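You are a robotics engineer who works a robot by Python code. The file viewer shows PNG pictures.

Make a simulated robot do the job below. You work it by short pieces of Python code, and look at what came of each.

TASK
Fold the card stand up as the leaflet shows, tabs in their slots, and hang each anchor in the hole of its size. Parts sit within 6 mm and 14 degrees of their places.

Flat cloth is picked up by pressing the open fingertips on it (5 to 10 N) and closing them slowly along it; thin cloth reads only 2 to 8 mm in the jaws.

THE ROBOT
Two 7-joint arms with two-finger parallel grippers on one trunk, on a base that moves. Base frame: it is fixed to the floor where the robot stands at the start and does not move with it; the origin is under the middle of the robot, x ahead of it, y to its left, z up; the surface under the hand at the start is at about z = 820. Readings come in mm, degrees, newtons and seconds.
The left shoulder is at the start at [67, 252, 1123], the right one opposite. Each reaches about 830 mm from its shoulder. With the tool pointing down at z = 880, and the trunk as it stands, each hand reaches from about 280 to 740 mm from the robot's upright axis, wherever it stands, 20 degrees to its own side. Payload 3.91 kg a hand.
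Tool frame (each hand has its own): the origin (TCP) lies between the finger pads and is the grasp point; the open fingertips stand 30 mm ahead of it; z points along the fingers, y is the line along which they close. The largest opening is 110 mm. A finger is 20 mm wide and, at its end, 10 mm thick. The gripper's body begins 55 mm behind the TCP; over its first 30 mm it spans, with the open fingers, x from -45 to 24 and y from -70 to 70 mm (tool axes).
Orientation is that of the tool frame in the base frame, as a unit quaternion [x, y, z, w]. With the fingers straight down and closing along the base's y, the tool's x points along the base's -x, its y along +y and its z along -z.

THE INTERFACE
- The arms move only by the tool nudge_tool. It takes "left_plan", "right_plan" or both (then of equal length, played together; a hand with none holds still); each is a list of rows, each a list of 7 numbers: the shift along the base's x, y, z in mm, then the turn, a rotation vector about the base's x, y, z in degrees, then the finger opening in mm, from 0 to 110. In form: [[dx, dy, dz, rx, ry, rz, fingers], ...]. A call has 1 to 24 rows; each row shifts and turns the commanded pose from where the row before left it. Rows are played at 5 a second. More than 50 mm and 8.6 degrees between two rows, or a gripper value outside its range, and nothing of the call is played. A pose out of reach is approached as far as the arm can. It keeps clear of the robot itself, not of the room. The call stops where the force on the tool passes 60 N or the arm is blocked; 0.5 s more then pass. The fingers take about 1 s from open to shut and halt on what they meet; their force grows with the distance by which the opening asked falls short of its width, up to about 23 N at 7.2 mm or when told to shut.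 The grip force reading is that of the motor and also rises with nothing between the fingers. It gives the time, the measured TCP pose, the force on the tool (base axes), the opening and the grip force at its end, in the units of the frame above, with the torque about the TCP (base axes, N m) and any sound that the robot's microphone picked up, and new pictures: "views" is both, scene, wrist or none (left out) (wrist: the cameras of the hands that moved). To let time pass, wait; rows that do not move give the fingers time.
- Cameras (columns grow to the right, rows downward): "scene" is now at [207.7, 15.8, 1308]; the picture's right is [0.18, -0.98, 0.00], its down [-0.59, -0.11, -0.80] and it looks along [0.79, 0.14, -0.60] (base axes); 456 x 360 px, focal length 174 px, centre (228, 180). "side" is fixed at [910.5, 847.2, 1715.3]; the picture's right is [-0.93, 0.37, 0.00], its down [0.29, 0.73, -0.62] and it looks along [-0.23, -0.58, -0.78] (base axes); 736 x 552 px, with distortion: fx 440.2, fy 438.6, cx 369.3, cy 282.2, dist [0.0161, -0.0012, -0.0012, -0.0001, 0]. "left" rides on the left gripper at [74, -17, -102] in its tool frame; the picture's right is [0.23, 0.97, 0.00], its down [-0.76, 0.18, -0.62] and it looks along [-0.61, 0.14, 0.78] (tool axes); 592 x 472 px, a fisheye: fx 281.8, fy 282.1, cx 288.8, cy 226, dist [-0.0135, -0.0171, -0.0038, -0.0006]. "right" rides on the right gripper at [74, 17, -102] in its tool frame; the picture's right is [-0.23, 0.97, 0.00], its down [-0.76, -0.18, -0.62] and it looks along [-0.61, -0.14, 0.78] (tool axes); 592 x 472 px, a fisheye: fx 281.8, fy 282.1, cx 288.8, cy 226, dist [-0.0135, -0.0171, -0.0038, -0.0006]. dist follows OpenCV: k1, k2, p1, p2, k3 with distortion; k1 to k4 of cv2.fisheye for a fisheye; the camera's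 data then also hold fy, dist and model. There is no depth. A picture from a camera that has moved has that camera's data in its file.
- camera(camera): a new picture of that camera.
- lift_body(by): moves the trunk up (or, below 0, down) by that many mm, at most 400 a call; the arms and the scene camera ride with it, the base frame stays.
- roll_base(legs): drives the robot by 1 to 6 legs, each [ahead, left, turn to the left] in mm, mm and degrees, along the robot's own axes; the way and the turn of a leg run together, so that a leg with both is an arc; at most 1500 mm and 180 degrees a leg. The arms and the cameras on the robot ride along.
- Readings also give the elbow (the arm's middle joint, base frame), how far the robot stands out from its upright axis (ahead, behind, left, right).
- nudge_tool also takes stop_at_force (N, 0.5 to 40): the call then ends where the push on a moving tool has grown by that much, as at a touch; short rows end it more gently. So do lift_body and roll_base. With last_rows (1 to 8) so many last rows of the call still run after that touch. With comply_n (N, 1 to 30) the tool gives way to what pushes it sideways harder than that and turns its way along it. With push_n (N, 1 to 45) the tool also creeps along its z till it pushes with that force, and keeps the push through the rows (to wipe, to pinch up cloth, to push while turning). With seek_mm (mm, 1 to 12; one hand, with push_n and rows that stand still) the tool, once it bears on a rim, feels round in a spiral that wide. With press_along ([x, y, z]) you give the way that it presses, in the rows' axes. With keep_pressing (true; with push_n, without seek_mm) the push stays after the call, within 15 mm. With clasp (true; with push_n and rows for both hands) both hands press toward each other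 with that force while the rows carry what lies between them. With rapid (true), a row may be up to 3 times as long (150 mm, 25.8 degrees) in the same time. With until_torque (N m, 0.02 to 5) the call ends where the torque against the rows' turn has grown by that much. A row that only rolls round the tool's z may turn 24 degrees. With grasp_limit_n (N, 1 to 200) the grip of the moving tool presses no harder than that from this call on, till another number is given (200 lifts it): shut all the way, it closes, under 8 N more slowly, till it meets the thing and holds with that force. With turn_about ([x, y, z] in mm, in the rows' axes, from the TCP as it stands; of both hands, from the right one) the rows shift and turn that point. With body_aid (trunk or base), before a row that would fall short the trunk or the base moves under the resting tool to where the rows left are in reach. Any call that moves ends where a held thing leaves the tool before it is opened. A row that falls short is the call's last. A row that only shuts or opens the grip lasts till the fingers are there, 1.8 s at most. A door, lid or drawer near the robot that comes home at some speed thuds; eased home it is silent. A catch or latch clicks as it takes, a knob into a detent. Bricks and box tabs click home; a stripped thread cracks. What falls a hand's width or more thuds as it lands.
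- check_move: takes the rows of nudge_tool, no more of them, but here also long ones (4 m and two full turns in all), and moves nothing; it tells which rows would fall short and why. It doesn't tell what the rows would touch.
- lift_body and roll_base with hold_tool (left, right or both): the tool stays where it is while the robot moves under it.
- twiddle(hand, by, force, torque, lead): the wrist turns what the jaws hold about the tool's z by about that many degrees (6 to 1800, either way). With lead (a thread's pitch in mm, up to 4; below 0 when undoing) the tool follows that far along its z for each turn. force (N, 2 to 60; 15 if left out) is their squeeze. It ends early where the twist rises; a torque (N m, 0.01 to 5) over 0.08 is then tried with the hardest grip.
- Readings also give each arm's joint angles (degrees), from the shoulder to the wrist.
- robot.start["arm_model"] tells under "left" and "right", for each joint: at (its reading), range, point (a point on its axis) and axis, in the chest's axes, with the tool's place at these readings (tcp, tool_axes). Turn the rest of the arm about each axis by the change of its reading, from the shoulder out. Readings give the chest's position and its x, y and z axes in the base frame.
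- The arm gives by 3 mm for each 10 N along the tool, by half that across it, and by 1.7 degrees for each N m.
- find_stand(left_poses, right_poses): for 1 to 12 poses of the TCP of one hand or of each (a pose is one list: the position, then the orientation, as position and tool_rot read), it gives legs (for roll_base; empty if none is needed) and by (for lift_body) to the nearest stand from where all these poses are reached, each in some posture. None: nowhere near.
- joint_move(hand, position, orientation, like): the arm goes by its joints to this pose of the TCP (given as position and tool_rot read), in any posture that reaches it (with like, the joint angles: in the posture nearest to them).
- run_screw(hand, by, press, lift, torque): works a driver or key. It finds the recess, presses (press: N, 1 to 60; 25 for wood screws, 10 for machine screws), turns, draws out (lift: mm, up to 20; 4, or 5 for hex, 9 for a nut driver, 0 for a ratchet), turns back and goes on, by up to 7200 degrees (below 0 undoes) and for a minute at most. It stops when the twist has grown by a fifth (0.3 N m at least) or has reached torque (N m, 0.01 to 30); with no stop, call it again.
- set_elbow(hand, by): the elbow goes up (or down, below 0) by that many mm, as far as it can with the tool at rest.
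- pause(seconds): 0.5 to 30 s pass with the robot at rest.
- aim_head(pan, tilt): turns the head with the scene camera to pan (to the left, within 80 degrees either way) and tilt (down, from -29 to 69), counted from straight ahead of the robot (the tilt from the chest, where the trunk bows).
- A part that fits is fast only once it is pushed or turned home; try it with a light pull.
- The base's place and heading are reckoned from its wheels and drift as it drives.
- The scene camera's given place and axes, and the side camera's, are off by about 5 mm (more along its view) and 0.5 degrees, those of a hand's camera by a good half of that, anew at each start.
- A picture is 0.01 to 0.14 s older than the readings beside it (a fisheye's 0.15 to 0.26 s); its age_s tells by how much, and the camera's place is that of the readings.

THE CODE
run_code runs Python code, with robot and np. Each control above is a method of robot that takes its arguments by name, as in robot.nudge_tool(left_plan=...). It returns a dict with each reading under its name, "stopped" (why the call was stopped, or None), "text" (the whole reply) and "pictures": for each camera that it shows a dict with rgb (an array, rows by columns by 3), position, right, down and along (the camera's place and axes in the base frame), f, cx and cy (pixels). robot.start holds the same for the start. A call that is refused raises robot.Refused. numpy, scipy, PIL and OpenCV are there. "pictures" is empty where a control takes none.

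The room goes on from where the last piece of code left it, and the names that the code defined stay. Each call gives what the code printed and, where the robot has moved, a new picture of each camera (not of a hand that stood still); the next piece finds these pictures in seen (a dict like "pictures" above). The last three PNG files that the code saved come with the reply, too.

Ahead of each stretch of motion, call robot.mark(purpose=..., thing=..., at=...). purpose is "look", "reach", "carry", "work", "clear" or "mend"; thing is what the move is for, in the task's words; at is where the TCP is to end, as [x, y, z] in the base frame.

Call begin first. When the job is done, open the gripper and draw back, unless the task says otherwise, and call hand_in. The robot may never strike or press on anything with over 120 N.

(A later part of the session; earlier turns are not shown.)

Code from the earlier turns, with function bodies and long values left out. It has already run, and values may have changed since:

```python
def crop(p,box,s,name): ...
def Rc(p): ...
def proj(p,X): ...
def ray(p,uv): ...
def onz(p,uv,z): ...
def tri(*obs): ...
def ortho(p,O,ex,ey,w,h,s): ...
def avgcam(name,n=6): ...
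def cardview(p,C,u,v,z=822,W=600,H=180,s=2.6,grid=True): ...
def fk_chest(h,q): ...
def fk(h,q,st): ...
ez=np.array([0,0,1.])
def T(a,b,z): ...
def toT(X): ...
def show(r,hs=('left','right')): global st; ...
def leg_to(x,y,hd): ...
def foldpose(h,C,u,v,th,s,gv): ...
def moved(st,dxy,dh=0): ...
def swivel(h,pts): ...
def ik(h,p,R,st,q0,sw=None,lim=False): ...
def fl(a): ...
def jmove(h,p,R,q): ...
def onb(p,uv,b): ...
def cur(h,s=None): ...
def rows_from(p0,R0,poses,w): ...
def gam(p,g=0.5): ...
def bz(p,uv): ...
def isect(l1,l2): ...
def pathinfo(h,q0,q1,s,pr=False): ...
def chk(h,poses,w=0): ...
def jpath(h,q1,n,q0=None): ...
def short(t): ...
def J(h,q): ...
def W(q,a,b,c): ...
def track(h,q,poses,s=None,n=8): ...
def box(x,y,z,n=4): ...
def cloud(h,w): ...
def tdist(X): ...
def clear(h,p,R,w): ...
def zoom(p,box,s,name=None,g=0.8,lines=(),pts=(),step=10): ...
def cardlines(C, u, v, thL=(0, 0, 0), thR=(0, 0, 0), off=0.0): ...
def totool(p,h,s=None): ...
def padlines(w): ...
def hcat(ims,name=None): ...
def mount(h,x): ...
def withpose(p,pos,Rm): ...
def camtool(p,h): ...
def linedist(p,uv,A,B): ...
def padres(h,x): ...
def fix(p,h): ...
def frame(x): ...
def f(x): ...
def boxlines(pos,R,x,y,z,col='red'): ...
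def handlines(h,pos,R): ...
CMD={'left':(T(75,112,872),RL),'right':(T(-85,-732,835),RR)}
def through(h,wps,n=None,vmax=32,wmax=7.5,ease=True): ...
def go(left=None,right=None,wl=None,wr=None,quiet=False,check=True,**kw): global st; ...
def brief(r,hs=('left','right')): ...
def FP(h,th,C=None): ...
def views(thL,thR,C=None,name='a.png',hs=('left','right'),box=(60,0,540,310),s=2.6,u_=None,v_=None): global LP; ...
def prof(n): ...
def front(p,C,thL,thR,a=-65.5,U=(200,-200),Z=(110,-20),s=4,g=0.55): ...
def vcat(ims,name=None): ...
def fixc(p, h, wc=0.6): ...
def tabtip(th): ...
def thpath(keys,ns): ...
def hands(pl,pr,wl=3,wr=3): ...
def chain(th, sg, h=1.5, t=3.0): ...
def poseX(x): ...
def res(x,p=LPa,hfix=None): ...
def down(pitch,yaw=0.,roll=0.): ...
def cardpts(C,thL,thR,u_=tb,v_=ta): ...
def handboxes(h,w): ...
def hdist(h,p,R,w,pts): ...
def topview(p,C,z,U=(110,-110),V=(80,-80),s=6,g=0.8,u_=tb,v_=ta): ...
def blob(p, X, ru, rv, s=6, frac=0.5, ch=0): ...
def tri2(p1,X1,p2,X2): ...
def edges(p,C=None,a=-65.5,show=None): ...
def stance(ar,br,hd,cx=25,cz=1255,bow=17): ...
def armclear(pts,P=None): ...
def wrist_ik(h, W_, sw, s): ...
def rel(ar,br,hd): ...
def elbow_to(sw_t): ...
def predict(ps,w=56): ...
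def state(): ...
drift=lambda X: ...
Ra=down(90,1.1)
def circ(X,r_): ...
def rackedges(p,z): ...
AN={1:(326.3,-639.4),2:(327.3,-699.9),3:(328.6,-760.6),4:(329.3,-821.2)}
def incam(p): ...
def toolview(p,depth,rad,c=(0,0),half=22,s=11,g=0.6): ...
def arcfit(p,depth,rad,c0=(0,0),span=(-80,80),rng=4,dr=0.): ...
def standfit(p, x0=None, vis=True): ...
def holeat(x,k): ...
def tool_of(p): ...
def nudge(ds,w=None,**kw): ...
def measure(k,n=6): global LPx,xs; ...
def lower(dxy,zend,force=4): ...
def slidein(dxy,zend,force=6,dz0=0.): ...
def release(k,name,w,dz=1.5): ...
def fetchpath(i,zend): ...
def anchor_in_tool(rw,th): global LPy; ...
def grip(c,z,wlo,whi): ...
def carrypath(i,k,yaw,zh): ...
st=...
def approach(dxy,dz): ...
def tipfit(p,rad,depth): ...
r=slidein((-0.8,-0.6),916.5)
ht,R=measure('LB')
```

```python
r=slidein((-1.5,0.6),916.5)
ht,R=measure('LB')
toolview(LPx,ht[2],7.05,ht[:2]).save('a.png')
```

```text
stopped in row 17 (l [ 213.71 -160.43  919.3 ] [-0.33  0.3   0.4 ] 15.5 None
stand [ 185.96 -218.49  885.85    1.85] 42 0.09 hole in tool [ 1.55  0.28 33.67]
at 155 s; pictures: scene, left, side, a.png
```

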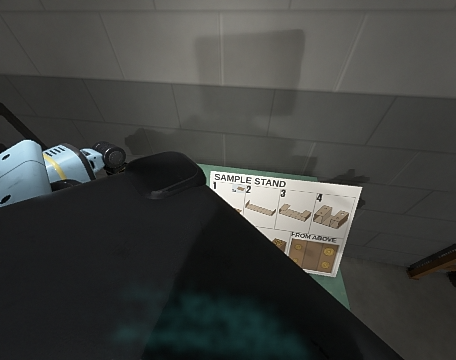

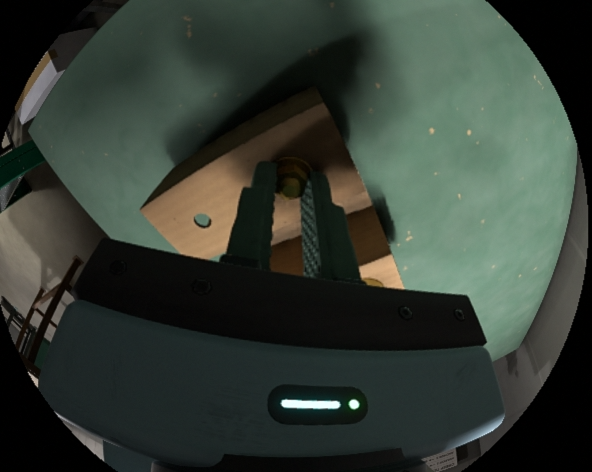

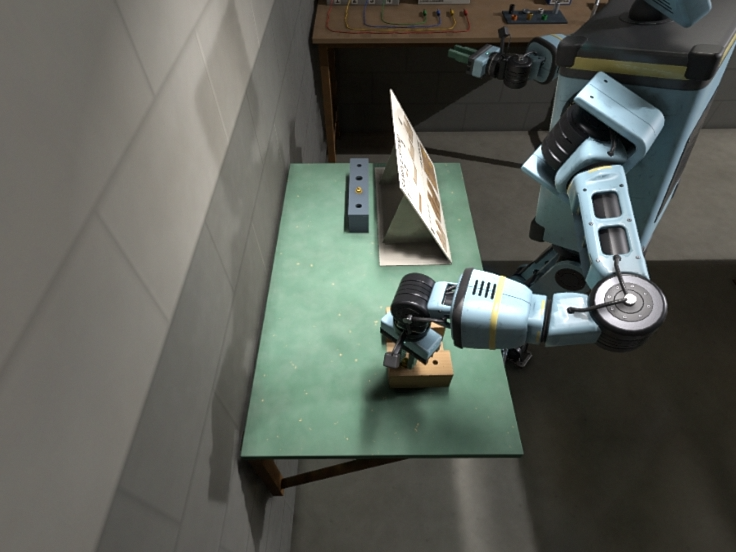

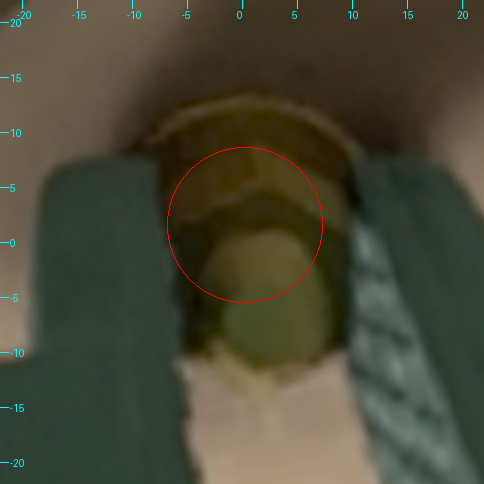

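```python
state()
def fetch2(zend):
    p_,R_=CMD['left']; A=AN[2]
    wp=[(p_+ez*38,R_),(T(270,-260,982),down(90,36)),(T(322,-410,985),down(90,18)),(T(332,A[1]+55,985),down(90,3)),(T(*A,958),Ra),(T(*A,zend),Ra)]
    return through('left',wp,n=24)
ps=fetch2(930); predict(ps,30)
```

```text
swivel 91 clear 250
    [ 214. -160.  937.] [ 116.  133. -115.  112.   75.  -81. -111.] 0.0 sw 90 clear 253 j6:242
    [ 214. -161.  959.] [ 115.  133. -111.  113.   77.  -85. -112.] 0.0 sw 88 clear 256 j6:242
    [ 222. -174.  969.] [ 115.  132. -110.  114.   77.  -86. -112.] 0.0 sw 87 clear 245 j6:230
    [ 238. -200.  975.] [ 116.  127. -111.  115.   78.  -86. -111.] 0.0 sw 87 clear 222 j6:205
    [ 256. -232.  980.] [ 117.  122. -112.  116.   79.  -87. -109.] 0.0 sw 88 clear 194 j6:176
    [ 271. -261.  982.] [ 118.  117. -114.  116.   79.  -86. -107.] 0.0 sw 88 clear 170 j6:150
    [ 282. -287.  983.] [ 118.  113. -116.  116.   80.  -85. -106.] 0.0 sw 90 clear 150 j6:129
    [ 294. -313.  984.] [ 119.  108. -117.  115.   81.  -84. -105.] 0.0 sw 91 clear 131 j6:110
    [ 305. -340.  984.] [ 119.  103. -119.  114.   82.  -82. -104.] 0.0 sw 93 clear 114 j6:94
    [ 314. -368.  985.] [ 119.   97. -120.  113.   83.  -80. -104.] 0.0 sw 95 clear 99 j6:82
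    [ 320. -395.  985.] [ 118.   92. -121.  112.   84.  -79. -103.] 0.0 sw 97 clear 86 mot:70
    [ 323. -423.  985.] [ 118.   88. -121.  112.   86.  -77. -102.] 0.0 sw 99 clear 76 mot:59
    [ 325. -451.  985.] [ 117.   83. -121.  111.   87.  -76. -100.] 0.0 sw 101 clear 70 mot:53
    [ 327. -480.  985.] [ 116.   78. -121.  110.   88.  -74.  -99.] 0.0 sw 102 clear 69 mot:49
    [ 328. -509.  985.] [ 115.   73. -121.  108.   89.  -73.  -98.] 0.0 sw 104 clear 68 mot:50
    [ 330. -538.  985.] [ 114.   68. -120.  106.   90.  -72.  -97.] 0.0 sw 105 clear 66 mot:51
    [ 331. -567.  985.] [ 113.   63. -119.  104.   92.  -71.  -96.] 0.0 sw 106 clear 69 mot:52
    [ 331. -595.  985.] [ 112.   58. -119.  101.   93.  -71.  -97.] 0.0 sw 107 clear 70 mot:52
    [ 332. -623.  985.] [ 111.   54. -118.   98.   94.  -70.  -97.] 0.0 sw 108 clear 70 mot:52
    [ 332. -650.  985.] [ 110.   49. -117.   94.   95.  -70.  -98.] 0.0 sw 108 clear 69 mot:52
    [ 329. -683.  975.] [ 108.   44. -116.   90.   96.  -69.  -97.] 0.0 sw 109 clear 60 mot:50
    [ 327. -700.  957.] [ 105.   40. -116.   87.   96.  -68.  -98.] 0.0 sw 110 clear 48 j6:44
    [ 327. -700.  940.] [ 104.   40. -116.   86.   95.  -66.  -98.] 0.0 sw 110 clear 39 j6:41
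    [ 327. -700.  930.] [ 103.   39. -117.   85.   94.  -65.  -98.] 0.0 sw 111 clear 34 j6:41
at 155 s; pictures: none, as the robot has not moved
```

```python
r=release('LB','second smallest anchor',30,dz=0.5); print(r['left_grip_width'],r['left_contact_force'],r.get('heard'))
ps=fetch2(931)
robot.mark(purpose='reach',thing='smallest anchor',at=fl(T(*AN[2],923)))
r=go(left=ps,wl=30)
state()
c=anchor_in_tool(10.4,1.6)
```

```text
30.6 [-0.8, 1.2, -1.0] None
t 161.1 stopped: None {"left joints allow a turn about the tool's z of": [70.0, -270.0]}
  left T [ 326.  -700.7  930.8] err [-1.3 -0.8 -0.2] [0.1 0.1 0.3] F [-0.4 -0.8  0.1] M [-0.01  0.01  0.03] w 30.6 0.1 j [ 103.   39. -117.   85.   95.  -65.  -98.] el [ 251. -429. 1246.]
swivel 111 clear 35
depth 41.1 washer in tool [ 0.1  -0.65 10.4 ]
at 161 s; pictures: scene, right, left, side, a.png
```

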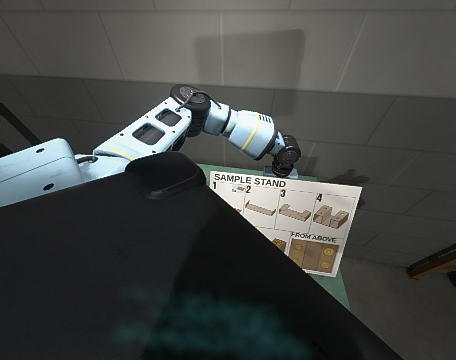

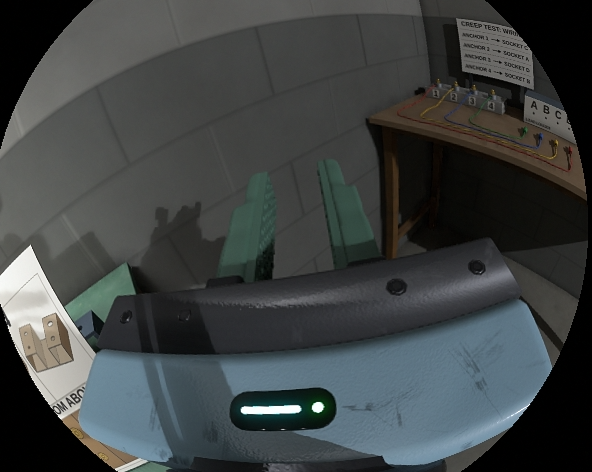

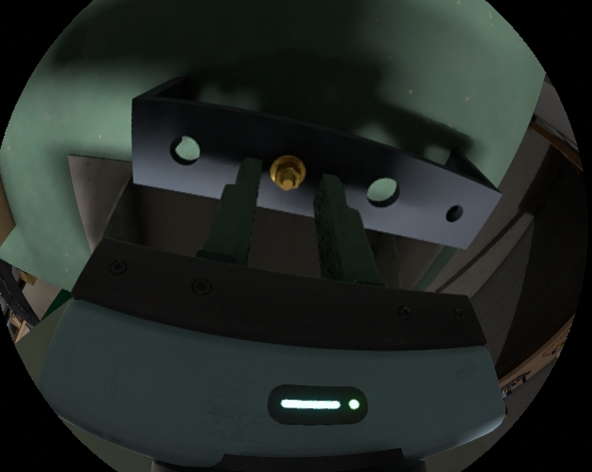

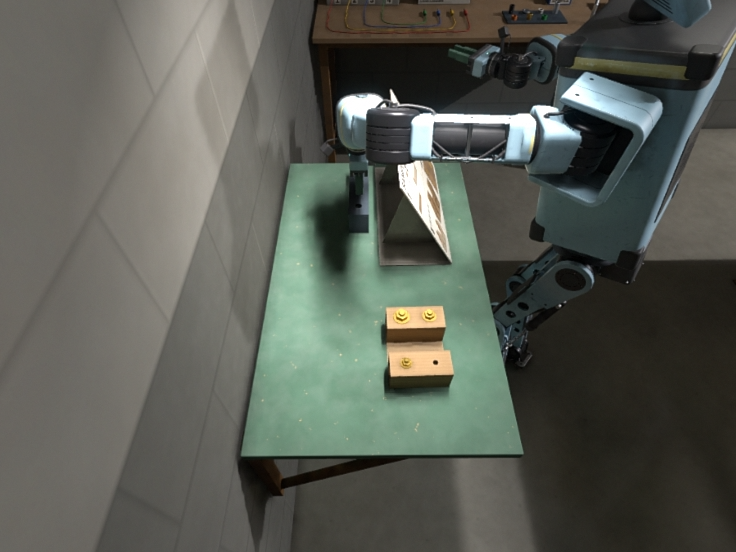

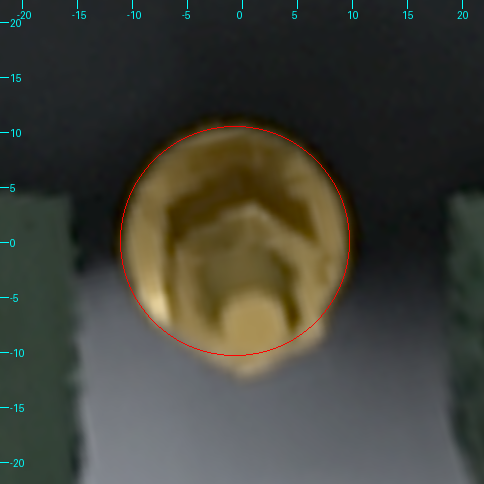

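```python
grip(c,922.0,9.5,15); state()
xs=np.array([186.0,-217.6,884.5,2.0])
for yaw in (50,60):
    ps=carrypath(2,'LF',yaw,978); print(yaw); predict(ps[:],13) if yaw==50 else None
    print(robot.check_move(left_plan=rows_from(*CMD['left'],ps,0))['text'])
```

```text
t 162.5 stopped: None {"left joints allow a turn about the tool's z of": [70.0, -270.0]}
  left T [ 327.7 -700.9  924. ] err [ 0.3 -1.5  2. ] [-0.   0.1  0.3] F [ 0.8 -0.5  5.2] M [ 0.03 -0.02  0.03] w 12.1 23.5 j [ 102.   39. -117.   84.   95.  -64.  -98.] el [ 255. -430. 1243.]
swivel 111 clear 32
50
    [ 327. -699.  927.] [ 103.   39. -117.   85.   94.  -65.  -98.] 0.0 sw 111 clear 33 j6:41
    [ 327. -699.  940.] [ 104.   40. -117.   86.   95.  -66.  -98.] 0.0 sw 111 clear 39 j6:41
    [ 327. -699.  960.] [ 106.   40. -116.   87.   96.  -68.  -98.] 0.0 sw 110 clear 49 j6:45
    [ 327. -699.  980.] [ 108.   41. -116.   88.   97.  -70.  -98.] 0.0 sw 109 clear 62 mot:47
    [ 327. -699.  997.] [ 110.   42. -115.   89.   98.  -71.  -98.] 0.0 sw 109 clear 74 mot:47
    [ 332. -686. 1009.] [ 111.   44. -115.   90.   98.  -73.  -99.] 0.0 sw 108 clear 87 mot:52
    [ 335. -656. 1018.] [ 113.   49. -116.   94.   98.  -74.  -99.] 0.0 sw 107 clear 96 mot:55
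    [ 335. -623. 1019.] [ 115.   54. -117.   98.   96.  -74.  -96.] 0.0 sw 106 clear 97 mot:55
    [ 334. -588. 1019.] [ 116.   60. -118.  102.   95.  -75.  -94.] 0.0 sw 105 clear 95 mot:54
    [ 333. -552. 1020.] [ 118.   66. -119.  105.   93.  -76.  -92.] 0.0 sw 104 clear 93 mot:52
    [ 331. -515. 1020.] [ 119.   73. -119.  108.   92.  -78.  -92.] 0.0 sw 101 clear 91 mot:51
    [ 329. -479. 1020.] [ 120.   79. -120.  110.   90.  -79.  -91.] 0.0 sw 99 clear 96 mot:50
    [ 327. -444. 1020.] [ 121.   85. -119.  112.   89.  -82.  -92.] 0.0 sw 96 clear 97 mot:55
    [ 323. -411. 1020.] [ 122.   91. -119.  113.   87.  -84.  -93.] 0.0 sw 94 clear 104 mot:67
    [ 314. -378. 1020.] [ 123.   97. -117.  114.   85.  -86.  -94.] 0.0 sw 91 clear 114 mot:78
    [ 299. -345. 1019.] [ 123.  104. -115.  117.   84.  -89.  -95.] 0.0 sw 88 clear 128 mot:95
    [ 279. -312. 1018.] [ 122.  111. -113.  119.   82.  -91.  -97.] 0.0 sw 85 clear 145 body:114
    [ 256. -280. 1016.] [ 121.  118. -110.  121.   81.  -93. -100.] 0.0 sw 83 clear 166 body:133
    [ 232. -250. 1013.] [ 119.  125. -108.  123.   80.  -94. -102.] 0.0 sw 82 clear 190 body:157
    [ 209. -222. 1010.] [ 118.  131. -106.  124.   79.  -95. -105.] 0.0 sw 81 clear 214 body:184
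    [ 187. -197. 1006.] [ 117.  137. -104.  125.   78.  -94. -108.] 0.0 sw 81 clear 238 body:210
    [ 168. -176. 1001.] [ 116.  142. -104.  125.   78.  -94. -110.] 0.0 sw 81 clear 259 body:233
    [ 157. -165.  988.] [ 116.  144. -105.  124.   76.  -92. -112.] 0.0 sw 82 clear 267 body:244
    [ 153. -161.  978.] [ 116.  145. -107.  124.   75.  -91. -113.] 0.0 sw 83 clear 269 body:249
every row is in reach
60
every row is in reach
at 163 s; pictures: scene, right, left, side
```

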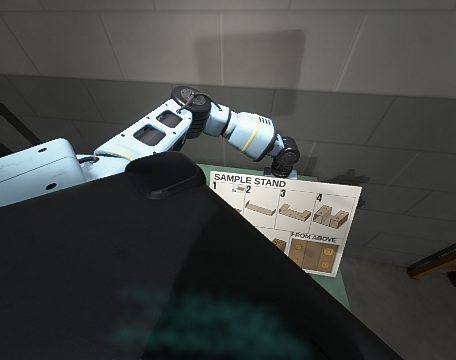

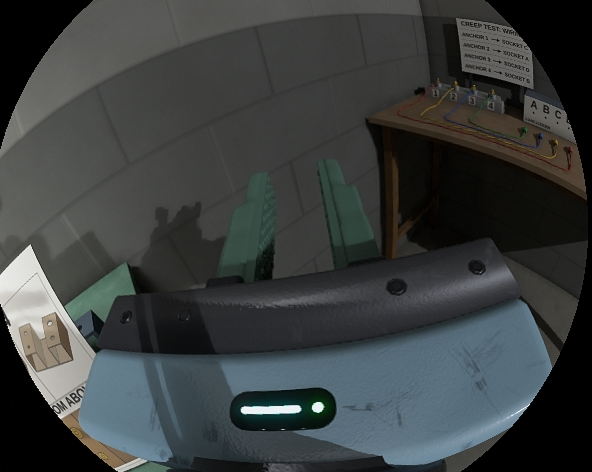

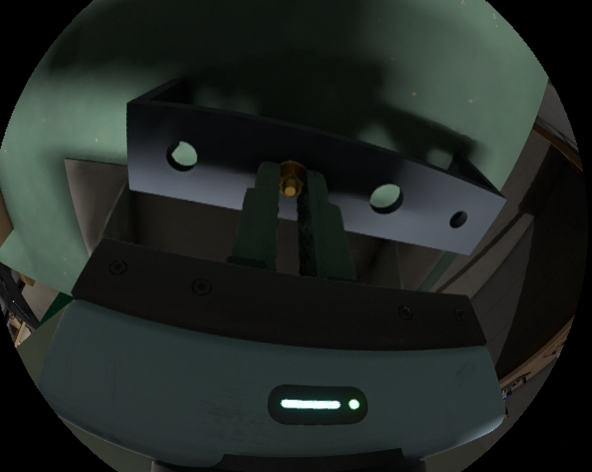

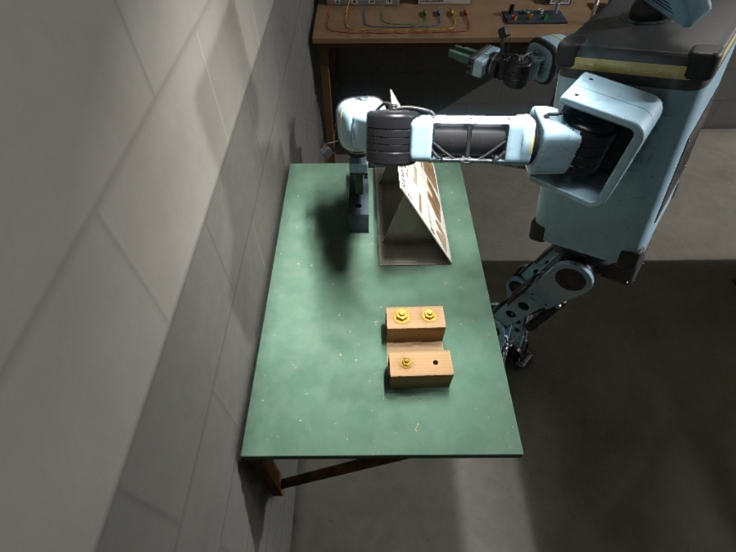

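```python
am=robot.start['arm_model']['left']
print(am.keys() if isinstance(am,dict) else type(am))
try: print([j['range'] for j in am['joints']])
except Exception as e: print(am)
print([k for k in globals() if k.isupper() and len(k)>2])
ps=carrypath(2,'LF',50,978)
hp=holeat(xs,'LF'); full=ps+[(np.r_[hp[:2],z],ps[-1][1]) for z in (960,940,917)]
tr=track('left',st['left_joint angles'],full,n=2)
for q,e,pts in tr[-5:]: print(q.round(),e,toT(pts[3]).round())
print(robot.check_move(left_plan=rows_from(*CMD['left'],full[3:],0))['text'])
LPy=fixc(avgcam('left',6),'left',0.3); print(arcfit(LPy,33,10.4,span=(-35,35),rng=4)); toolview(LPy,33,10.4,(0,0)).save('a.png')
```

```text
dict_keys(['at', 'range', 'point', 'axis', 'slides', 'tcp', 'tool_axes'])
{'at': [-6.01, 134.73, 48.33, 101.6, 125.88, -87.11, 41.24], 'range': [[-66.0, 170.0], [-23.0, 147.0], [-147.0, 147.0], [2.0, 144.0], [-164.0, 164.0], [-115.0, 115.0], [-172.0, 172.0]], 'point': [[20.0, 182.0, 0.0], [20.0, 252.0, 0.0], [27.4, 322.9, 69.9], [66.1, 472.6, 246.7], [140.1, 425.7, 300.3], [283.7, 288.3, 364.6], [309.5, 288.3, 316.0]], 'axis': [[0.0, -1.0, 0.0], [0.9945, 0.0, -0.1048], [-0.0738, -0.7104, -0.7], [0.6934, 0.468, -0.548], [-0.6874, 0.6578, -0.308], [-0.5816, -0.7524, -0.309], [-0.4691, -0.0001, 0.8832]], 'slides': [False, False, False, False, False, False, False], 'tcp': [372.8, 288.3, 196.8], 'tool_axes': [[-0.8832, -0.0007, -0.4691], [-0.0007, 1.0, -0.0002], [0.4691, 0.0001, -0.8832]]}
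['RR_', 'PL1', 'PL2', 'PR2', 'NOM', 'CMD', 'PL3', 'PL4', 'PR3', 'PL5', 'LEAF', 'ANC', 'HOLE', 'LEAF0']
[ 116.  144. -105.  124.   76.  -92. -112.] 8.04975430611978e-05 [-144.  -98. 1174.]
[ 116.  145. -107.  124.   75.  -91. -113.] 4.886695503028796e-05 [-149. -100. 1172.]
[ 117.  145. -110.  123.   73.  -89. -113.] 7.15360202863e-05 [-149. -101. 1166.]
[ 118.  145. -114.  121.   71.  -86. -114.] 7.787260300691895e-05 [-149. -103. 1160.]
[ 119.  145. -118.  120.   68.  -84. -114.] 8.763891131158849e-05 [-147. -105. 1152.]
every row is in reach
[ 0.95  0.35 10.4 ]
at 163 s; pictures: scene, side, a.png
```

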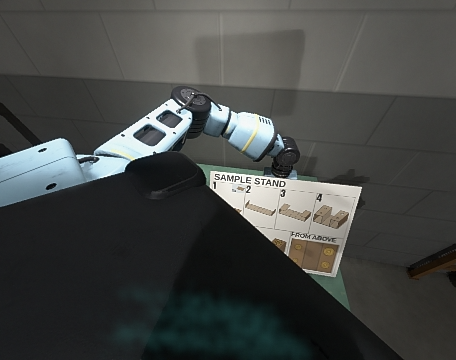

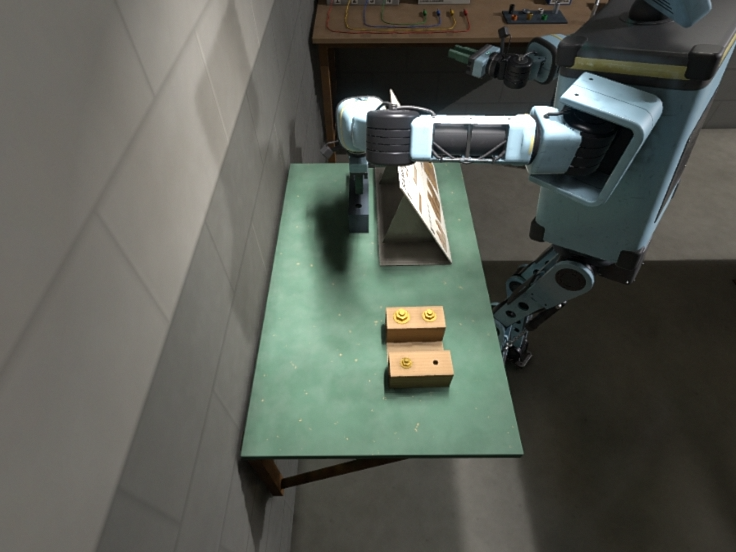

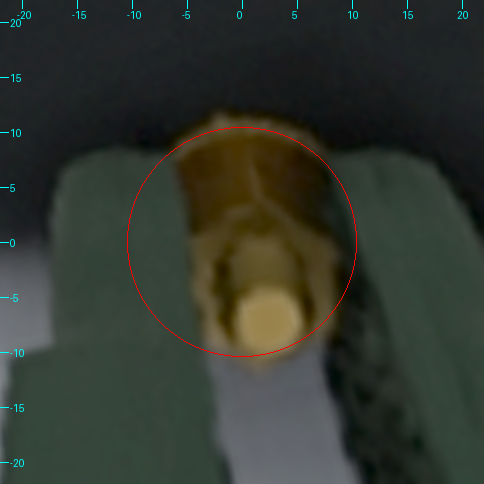

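```python
robot.mark(purpose='carry',thing='smallest anchor',at=fl(np.r_[hp[:2],918]))
r=go(left=ps); state()
ht,R=measure('LF')
for d in (72,76,80): print(d,tipfit(LPx,4.4,d))
print('hole arc',arcfit(LPx,ht[2],5.4,c0=ht[:2],span=(-80,70),rng=2,dr=0.4))
toolview(LPx,76,4.4,(0.5,0.2)).save('a.png')
```

```text
t 167.7 stopped: None {"left joints allow a turn about the tool's z of": [60.0, -280.0]}
  left T [ 153.6 -161.9  977.9] err [ 0.6 -1.1 -0.1] [-0.2  0.  -0.1] F [ 0.   0.  -0.7] M [-0.02 -0.03  0.04] w 12.1 23.3 j [ 108.  143. -106.  124.   78.  -84. -112.] el [-143.  -90. 1203.]
swivel 91 clear 269
stand [ 184.01 -217.18  882.5     2.36] 90 0.16 hole in tool [-1.26 -2.85 95.76]
72 [2.45 0.5  4.4 ]
76 [1.4 0.8 4.4]
80 [-0.1   1.25  4.4 ]
hole arc [-1.31 -2.6   5.6 ]
at 168 s; pictures: scene, right, left, side, a.png
```

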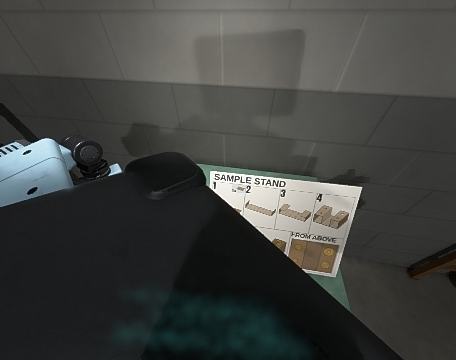

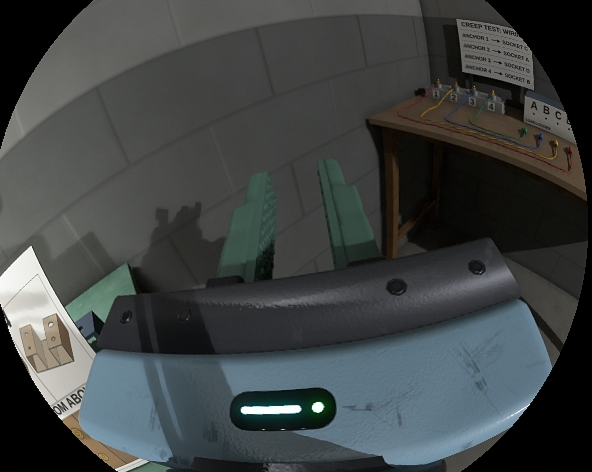

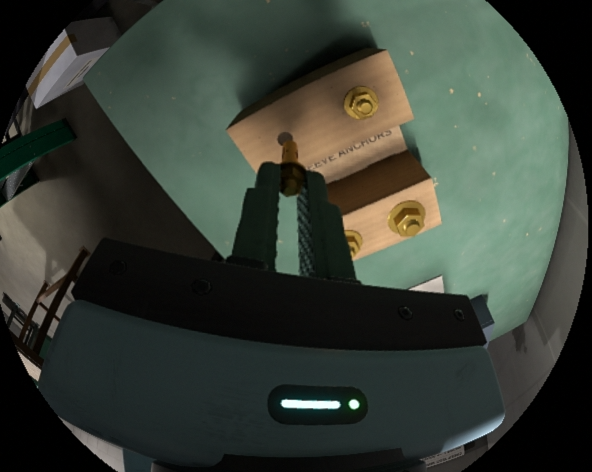

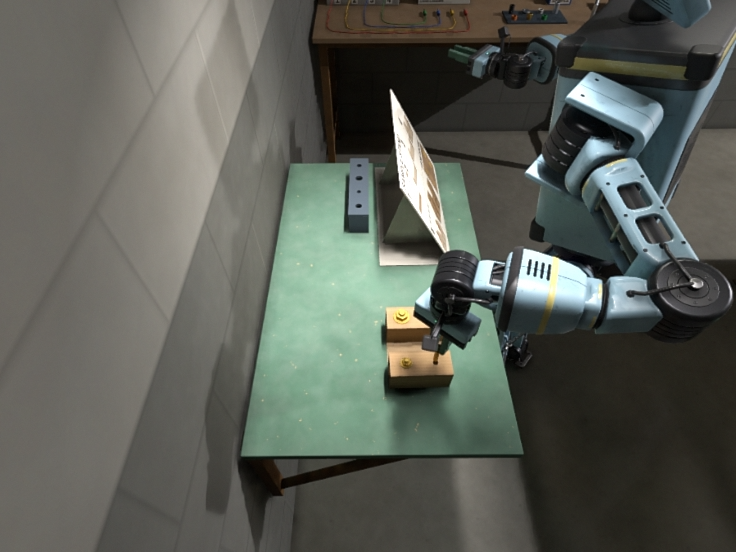

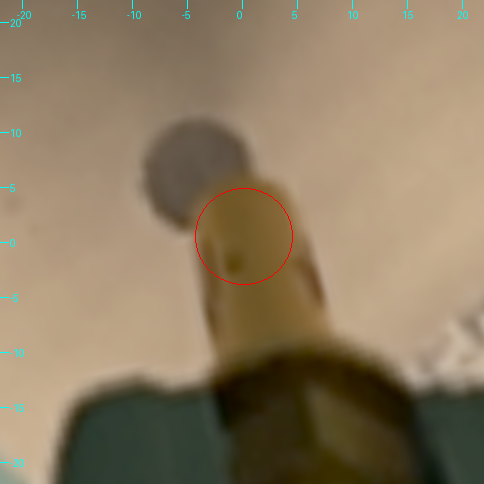

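```python
r=approach((-2.3,-3.4),16); print(toT(r['left_position']),toT(CMD['left'][0]),r['left_contact_force'])
ht,R=measure('LF')
toolview(LPx,ht[2],5.6,ht[:2]).save('a.png')
```

```text
[ 149.55 -160.49  960.2 ] [ 148.92 -160.39  962.  ] [-0.2, 0.4, -0.6]
stand [ 185.99 -218.07  884.86    2.39] 85 0.12 hole in tool [ 1.32  3.23 76.44]
at 169 s; pictures: scene, right, left, side, a.png
```

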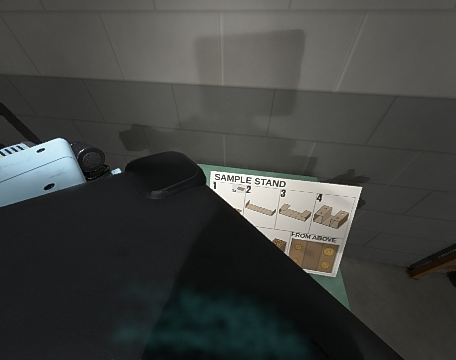

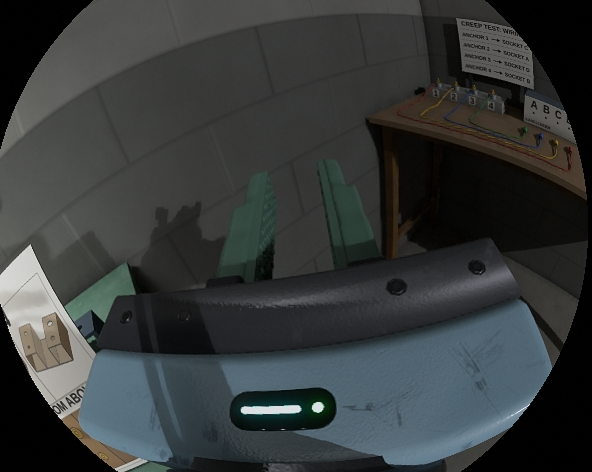

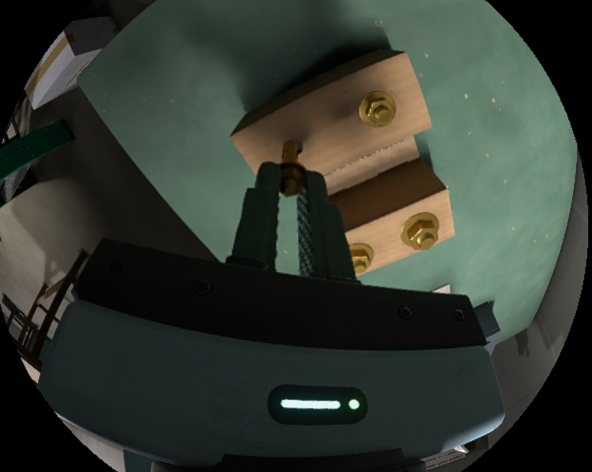

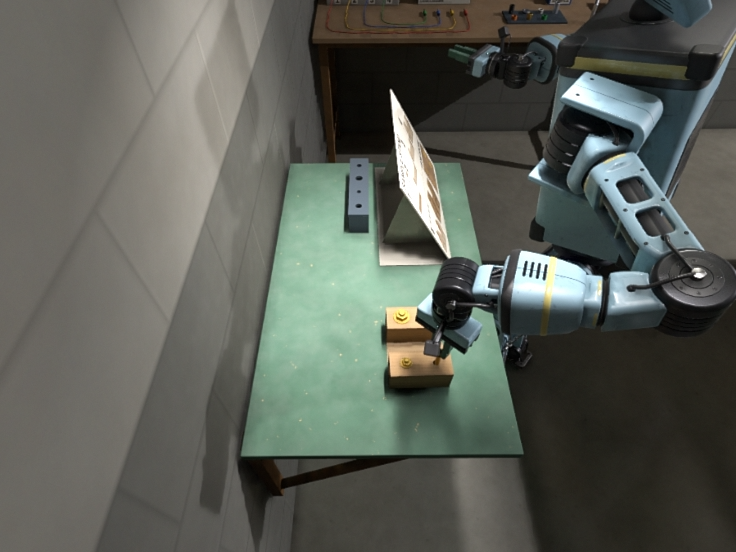

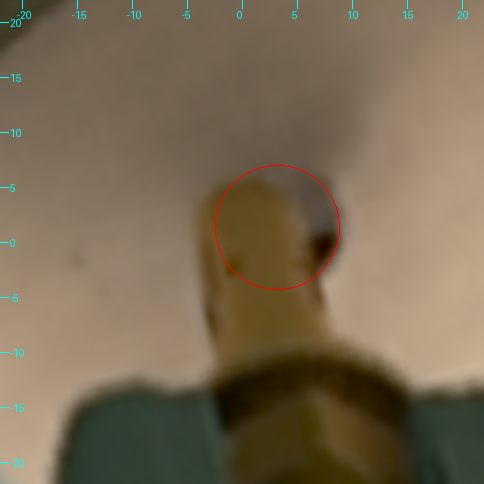

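```python
r=slidein((-0.2,1.9),916.5,force=5,dz0=-0.4)
ht,R=measure('LF')
toolview(LPx,ht[2],5.6,ht[:2]).save('a.png')
```

```text
stopped in row 6 (le [ 151.05 -162.16  961.1 ] [-0.57 -0.75 -0.5 ] 12.1 None
stand [ 186.16 -218.88  885.9     2.43] 81 0.13 hole in tool [ 0.86  1.47 75.56]
at 171 s; pictures: scene, right, side, a.png
```

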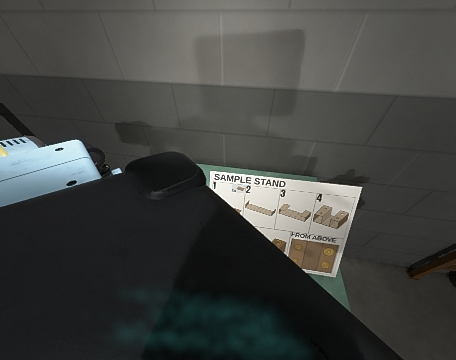

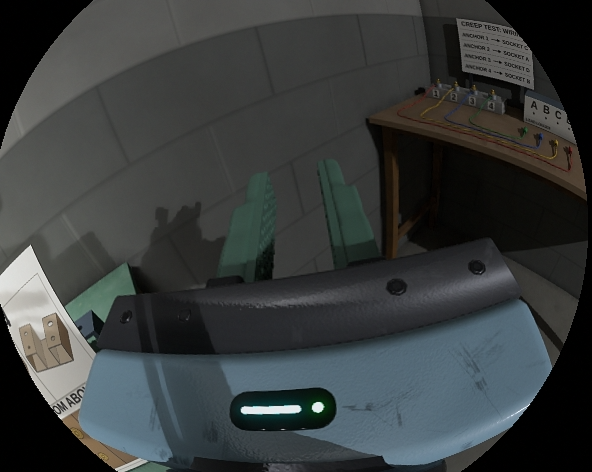

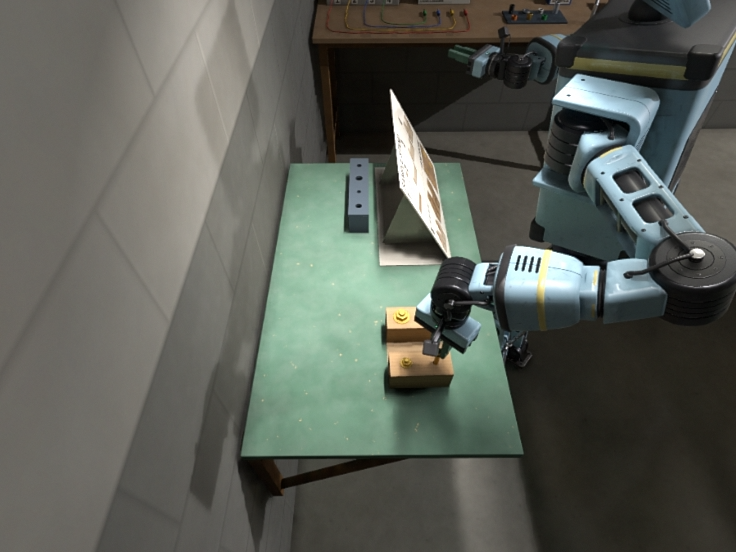

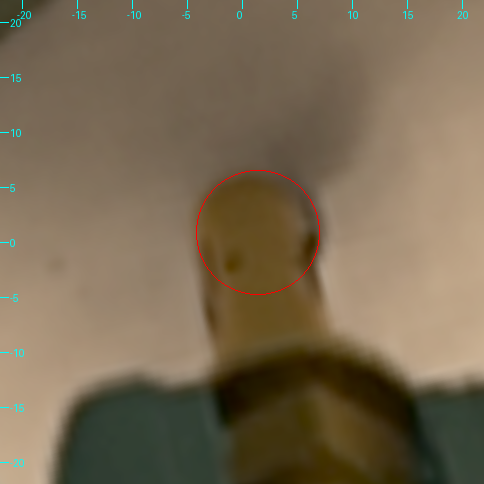

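```python
print(st['left_joint angles'],toT(st['left_elbow']))
r=slidein((-0.9,0.9),916.5,force=6)
ht,R=measure('LF')
toolview(LPx,ht[2],5.6,ht[:2]).save('a.png')
```

```text
[94.9, 139.8, -108.1, 123.1, 81.5, -69.7, -109.2] [-128.43  -89.74 1261.1 ]
stopped in row 16 (l [ 150.98 -162.83  919.4 ] [-0.48  0.14 -0.1 ] 12.1 None
stand [ 186.08 -218.14  885.65    2.69] 77 0.11 hole in tool [ 1.89  0.45 33.92]
at 174 s; pictures: scene, right, left, side, a.png
```

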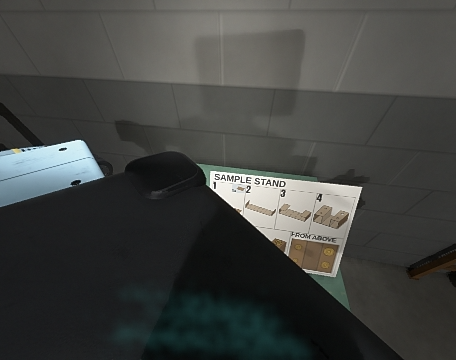

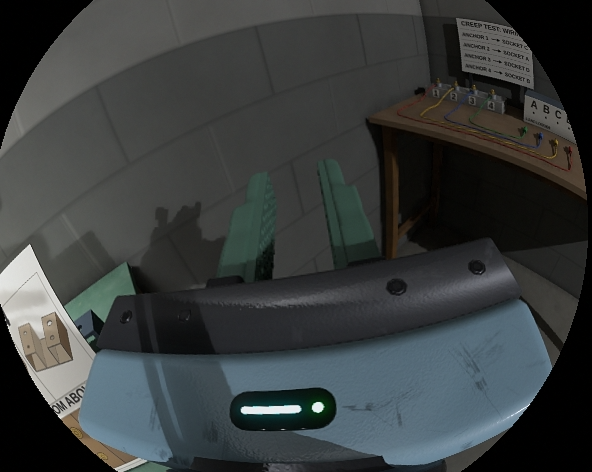

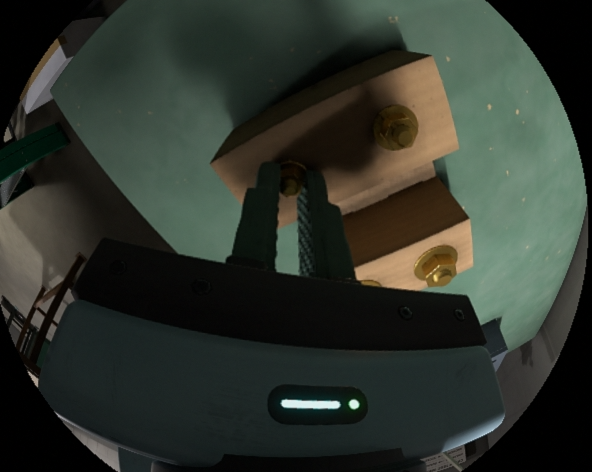

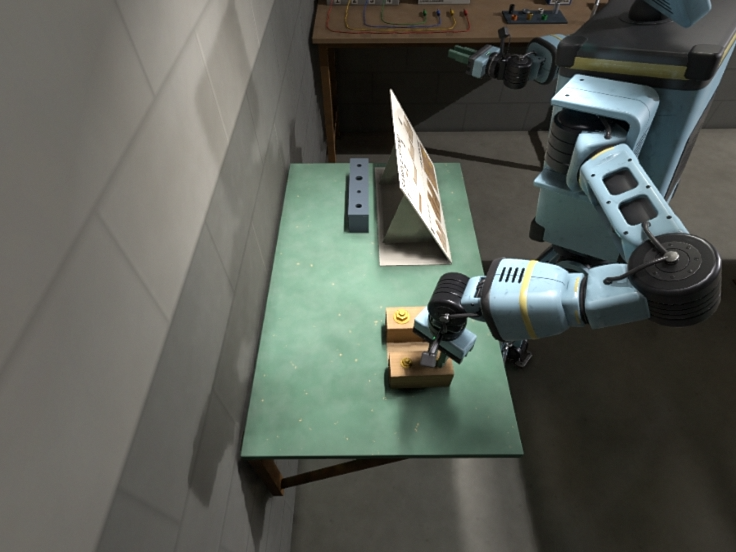

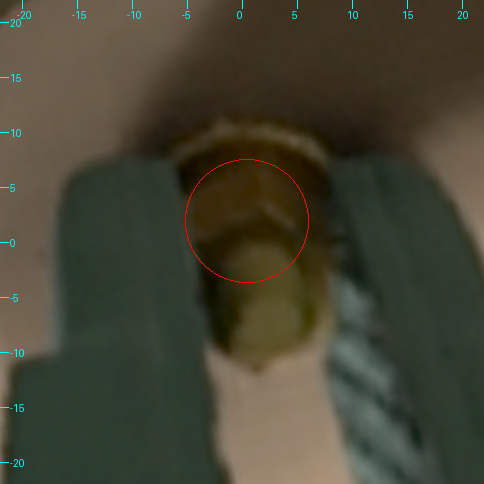

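```python
p_,R_=CMD['left']; pe=T(150,-205,1050)
robot.mark(purpose='clear',thing='smallest anchor',at=fl(pe))
r=go(left=[(p_,R_)],wl=[28],check=False,quiet=True); print(r['left_grip_width'],r['left_contact_force'],r.get('heard'))
ps=through('left',[(p_+ez*45,R_),(pe,R_)],n=8)
r=go(left=ps,wl=[28,28,40,55,70,80,80,80]); print(r.get('heard')); state()
LPz=fixc(avgcam('left',8),'left',0.3); SD=avgcam('side',8)
from PIL import Image
Image.fromarray(np.clip(LPz['rgb'],0,255).astype('uint8')).crop((180,40,440,250)).resize((1300,1050),Image.BICUBIC).save('a.png')
Image.fromarray(np.clip(SD['rgb'],0,255).astype('uint8')).crop((365,290,475,400)).resize((990,990),Image.BICUBIC).save('b.png')
```

```text
28.0 [0.2, 0.2, 0.0] None
t 177.0 stopped: None {"left joints allow a turn about the tool's z of": [70.0, -270.0]}
  left T [ 149.1 -204.8 1049.4] err [-0.9  0.2 -0.6] [0.  0.2 0.5] F [-0.6 -0.4  0.5] M [-0.02  0.    0.03] w 80.8 0.1 j [  87.  141.  -89.  133.   93.  -77. -102.] el [-130.  -95. 1306.]
None
swivel 103 clear 256
at 177 s; pictures: scene, left, side, a.png, b.png
```

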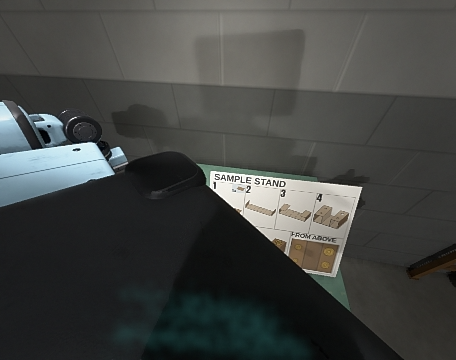

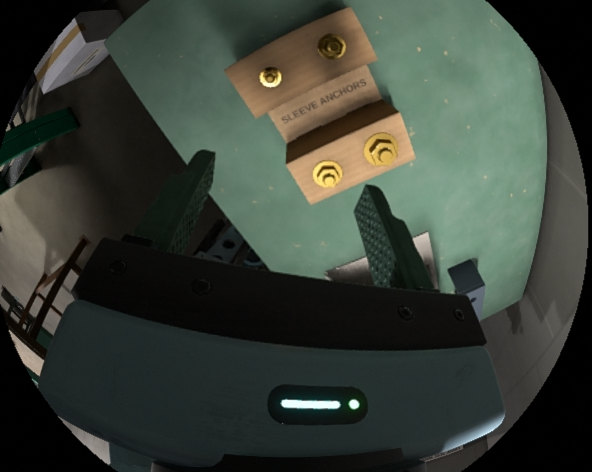

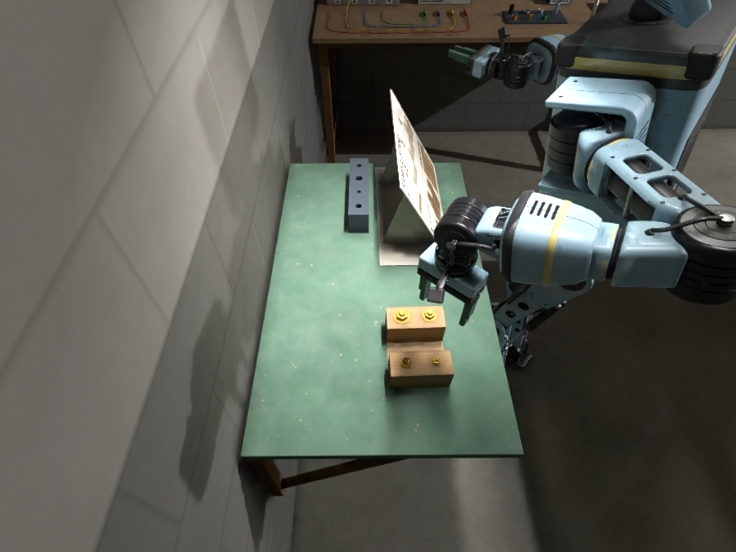

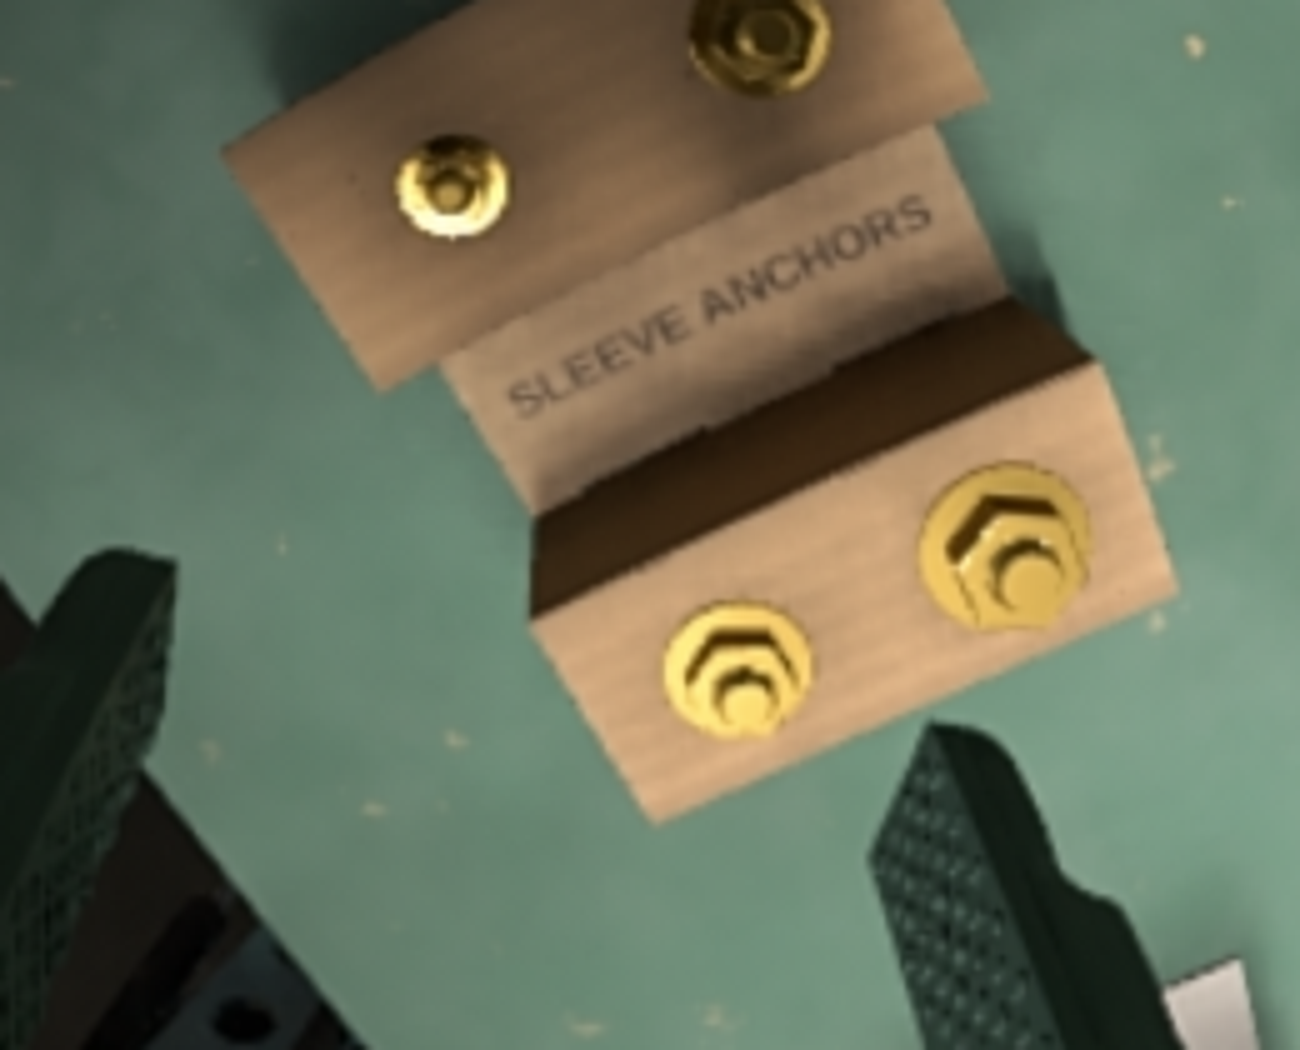

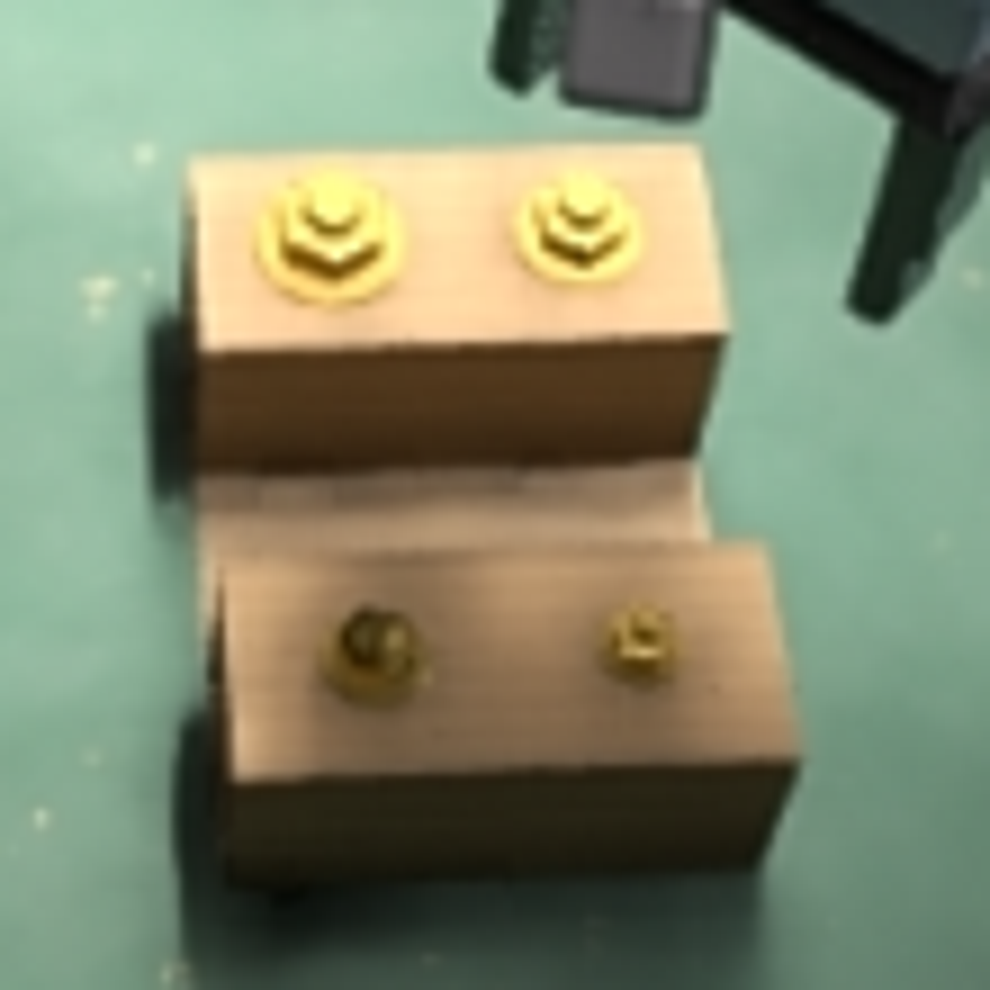

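```python
x,n_,e=standfit(LPz,xs); print(x,n_,e)
C,uu,vv=frame(x); tp,R=tool_of(LPz)
for k,rw in (('LF',10.4),('LB',13.1),('RF',16.5),('RB',20)):
    h=R.T@(holeat(x,k)+ez*1-tp); c=arcfit(LPz,h[2],rw,c0=h[:2],span=(-150,150),rng=3,dr=1.0); print(k,(c[:2]-h[:2]).round(1),round(c[2],1))
a=topview(LPz,C,x[2],u_=uu,v_=vv,s=5); b=topview(LPz,C,x[2]-62,u_=uu,v_=vv,s=5)
a.save('a.png'); b.save('b.png')
s0=robot.start['pictures']['side']['rgb']
hcat([Image.fromarray(np.asarray(s0).astype('uint8')).crop((240,80,530,470)).resize((725,975),Image.BICUBIC),Image.fromarray(np.clip(SD['rgb'],0,255).astype('uint8')).crop((240,80,530,470)).resize((725,975),Image.BICUBIC)],'c.png')
```

```text
[ 185.28 -221.04  887.29    2.59] 140 0.27
LF [-0.6 -0.3] 10.0
LB [0.1 0.1] 12.3
RF [-1.2  0.6] 15.5
RB [-0.5  0.8] 20.0
at 177 s; pictures: a.png, b.png, c.png
```

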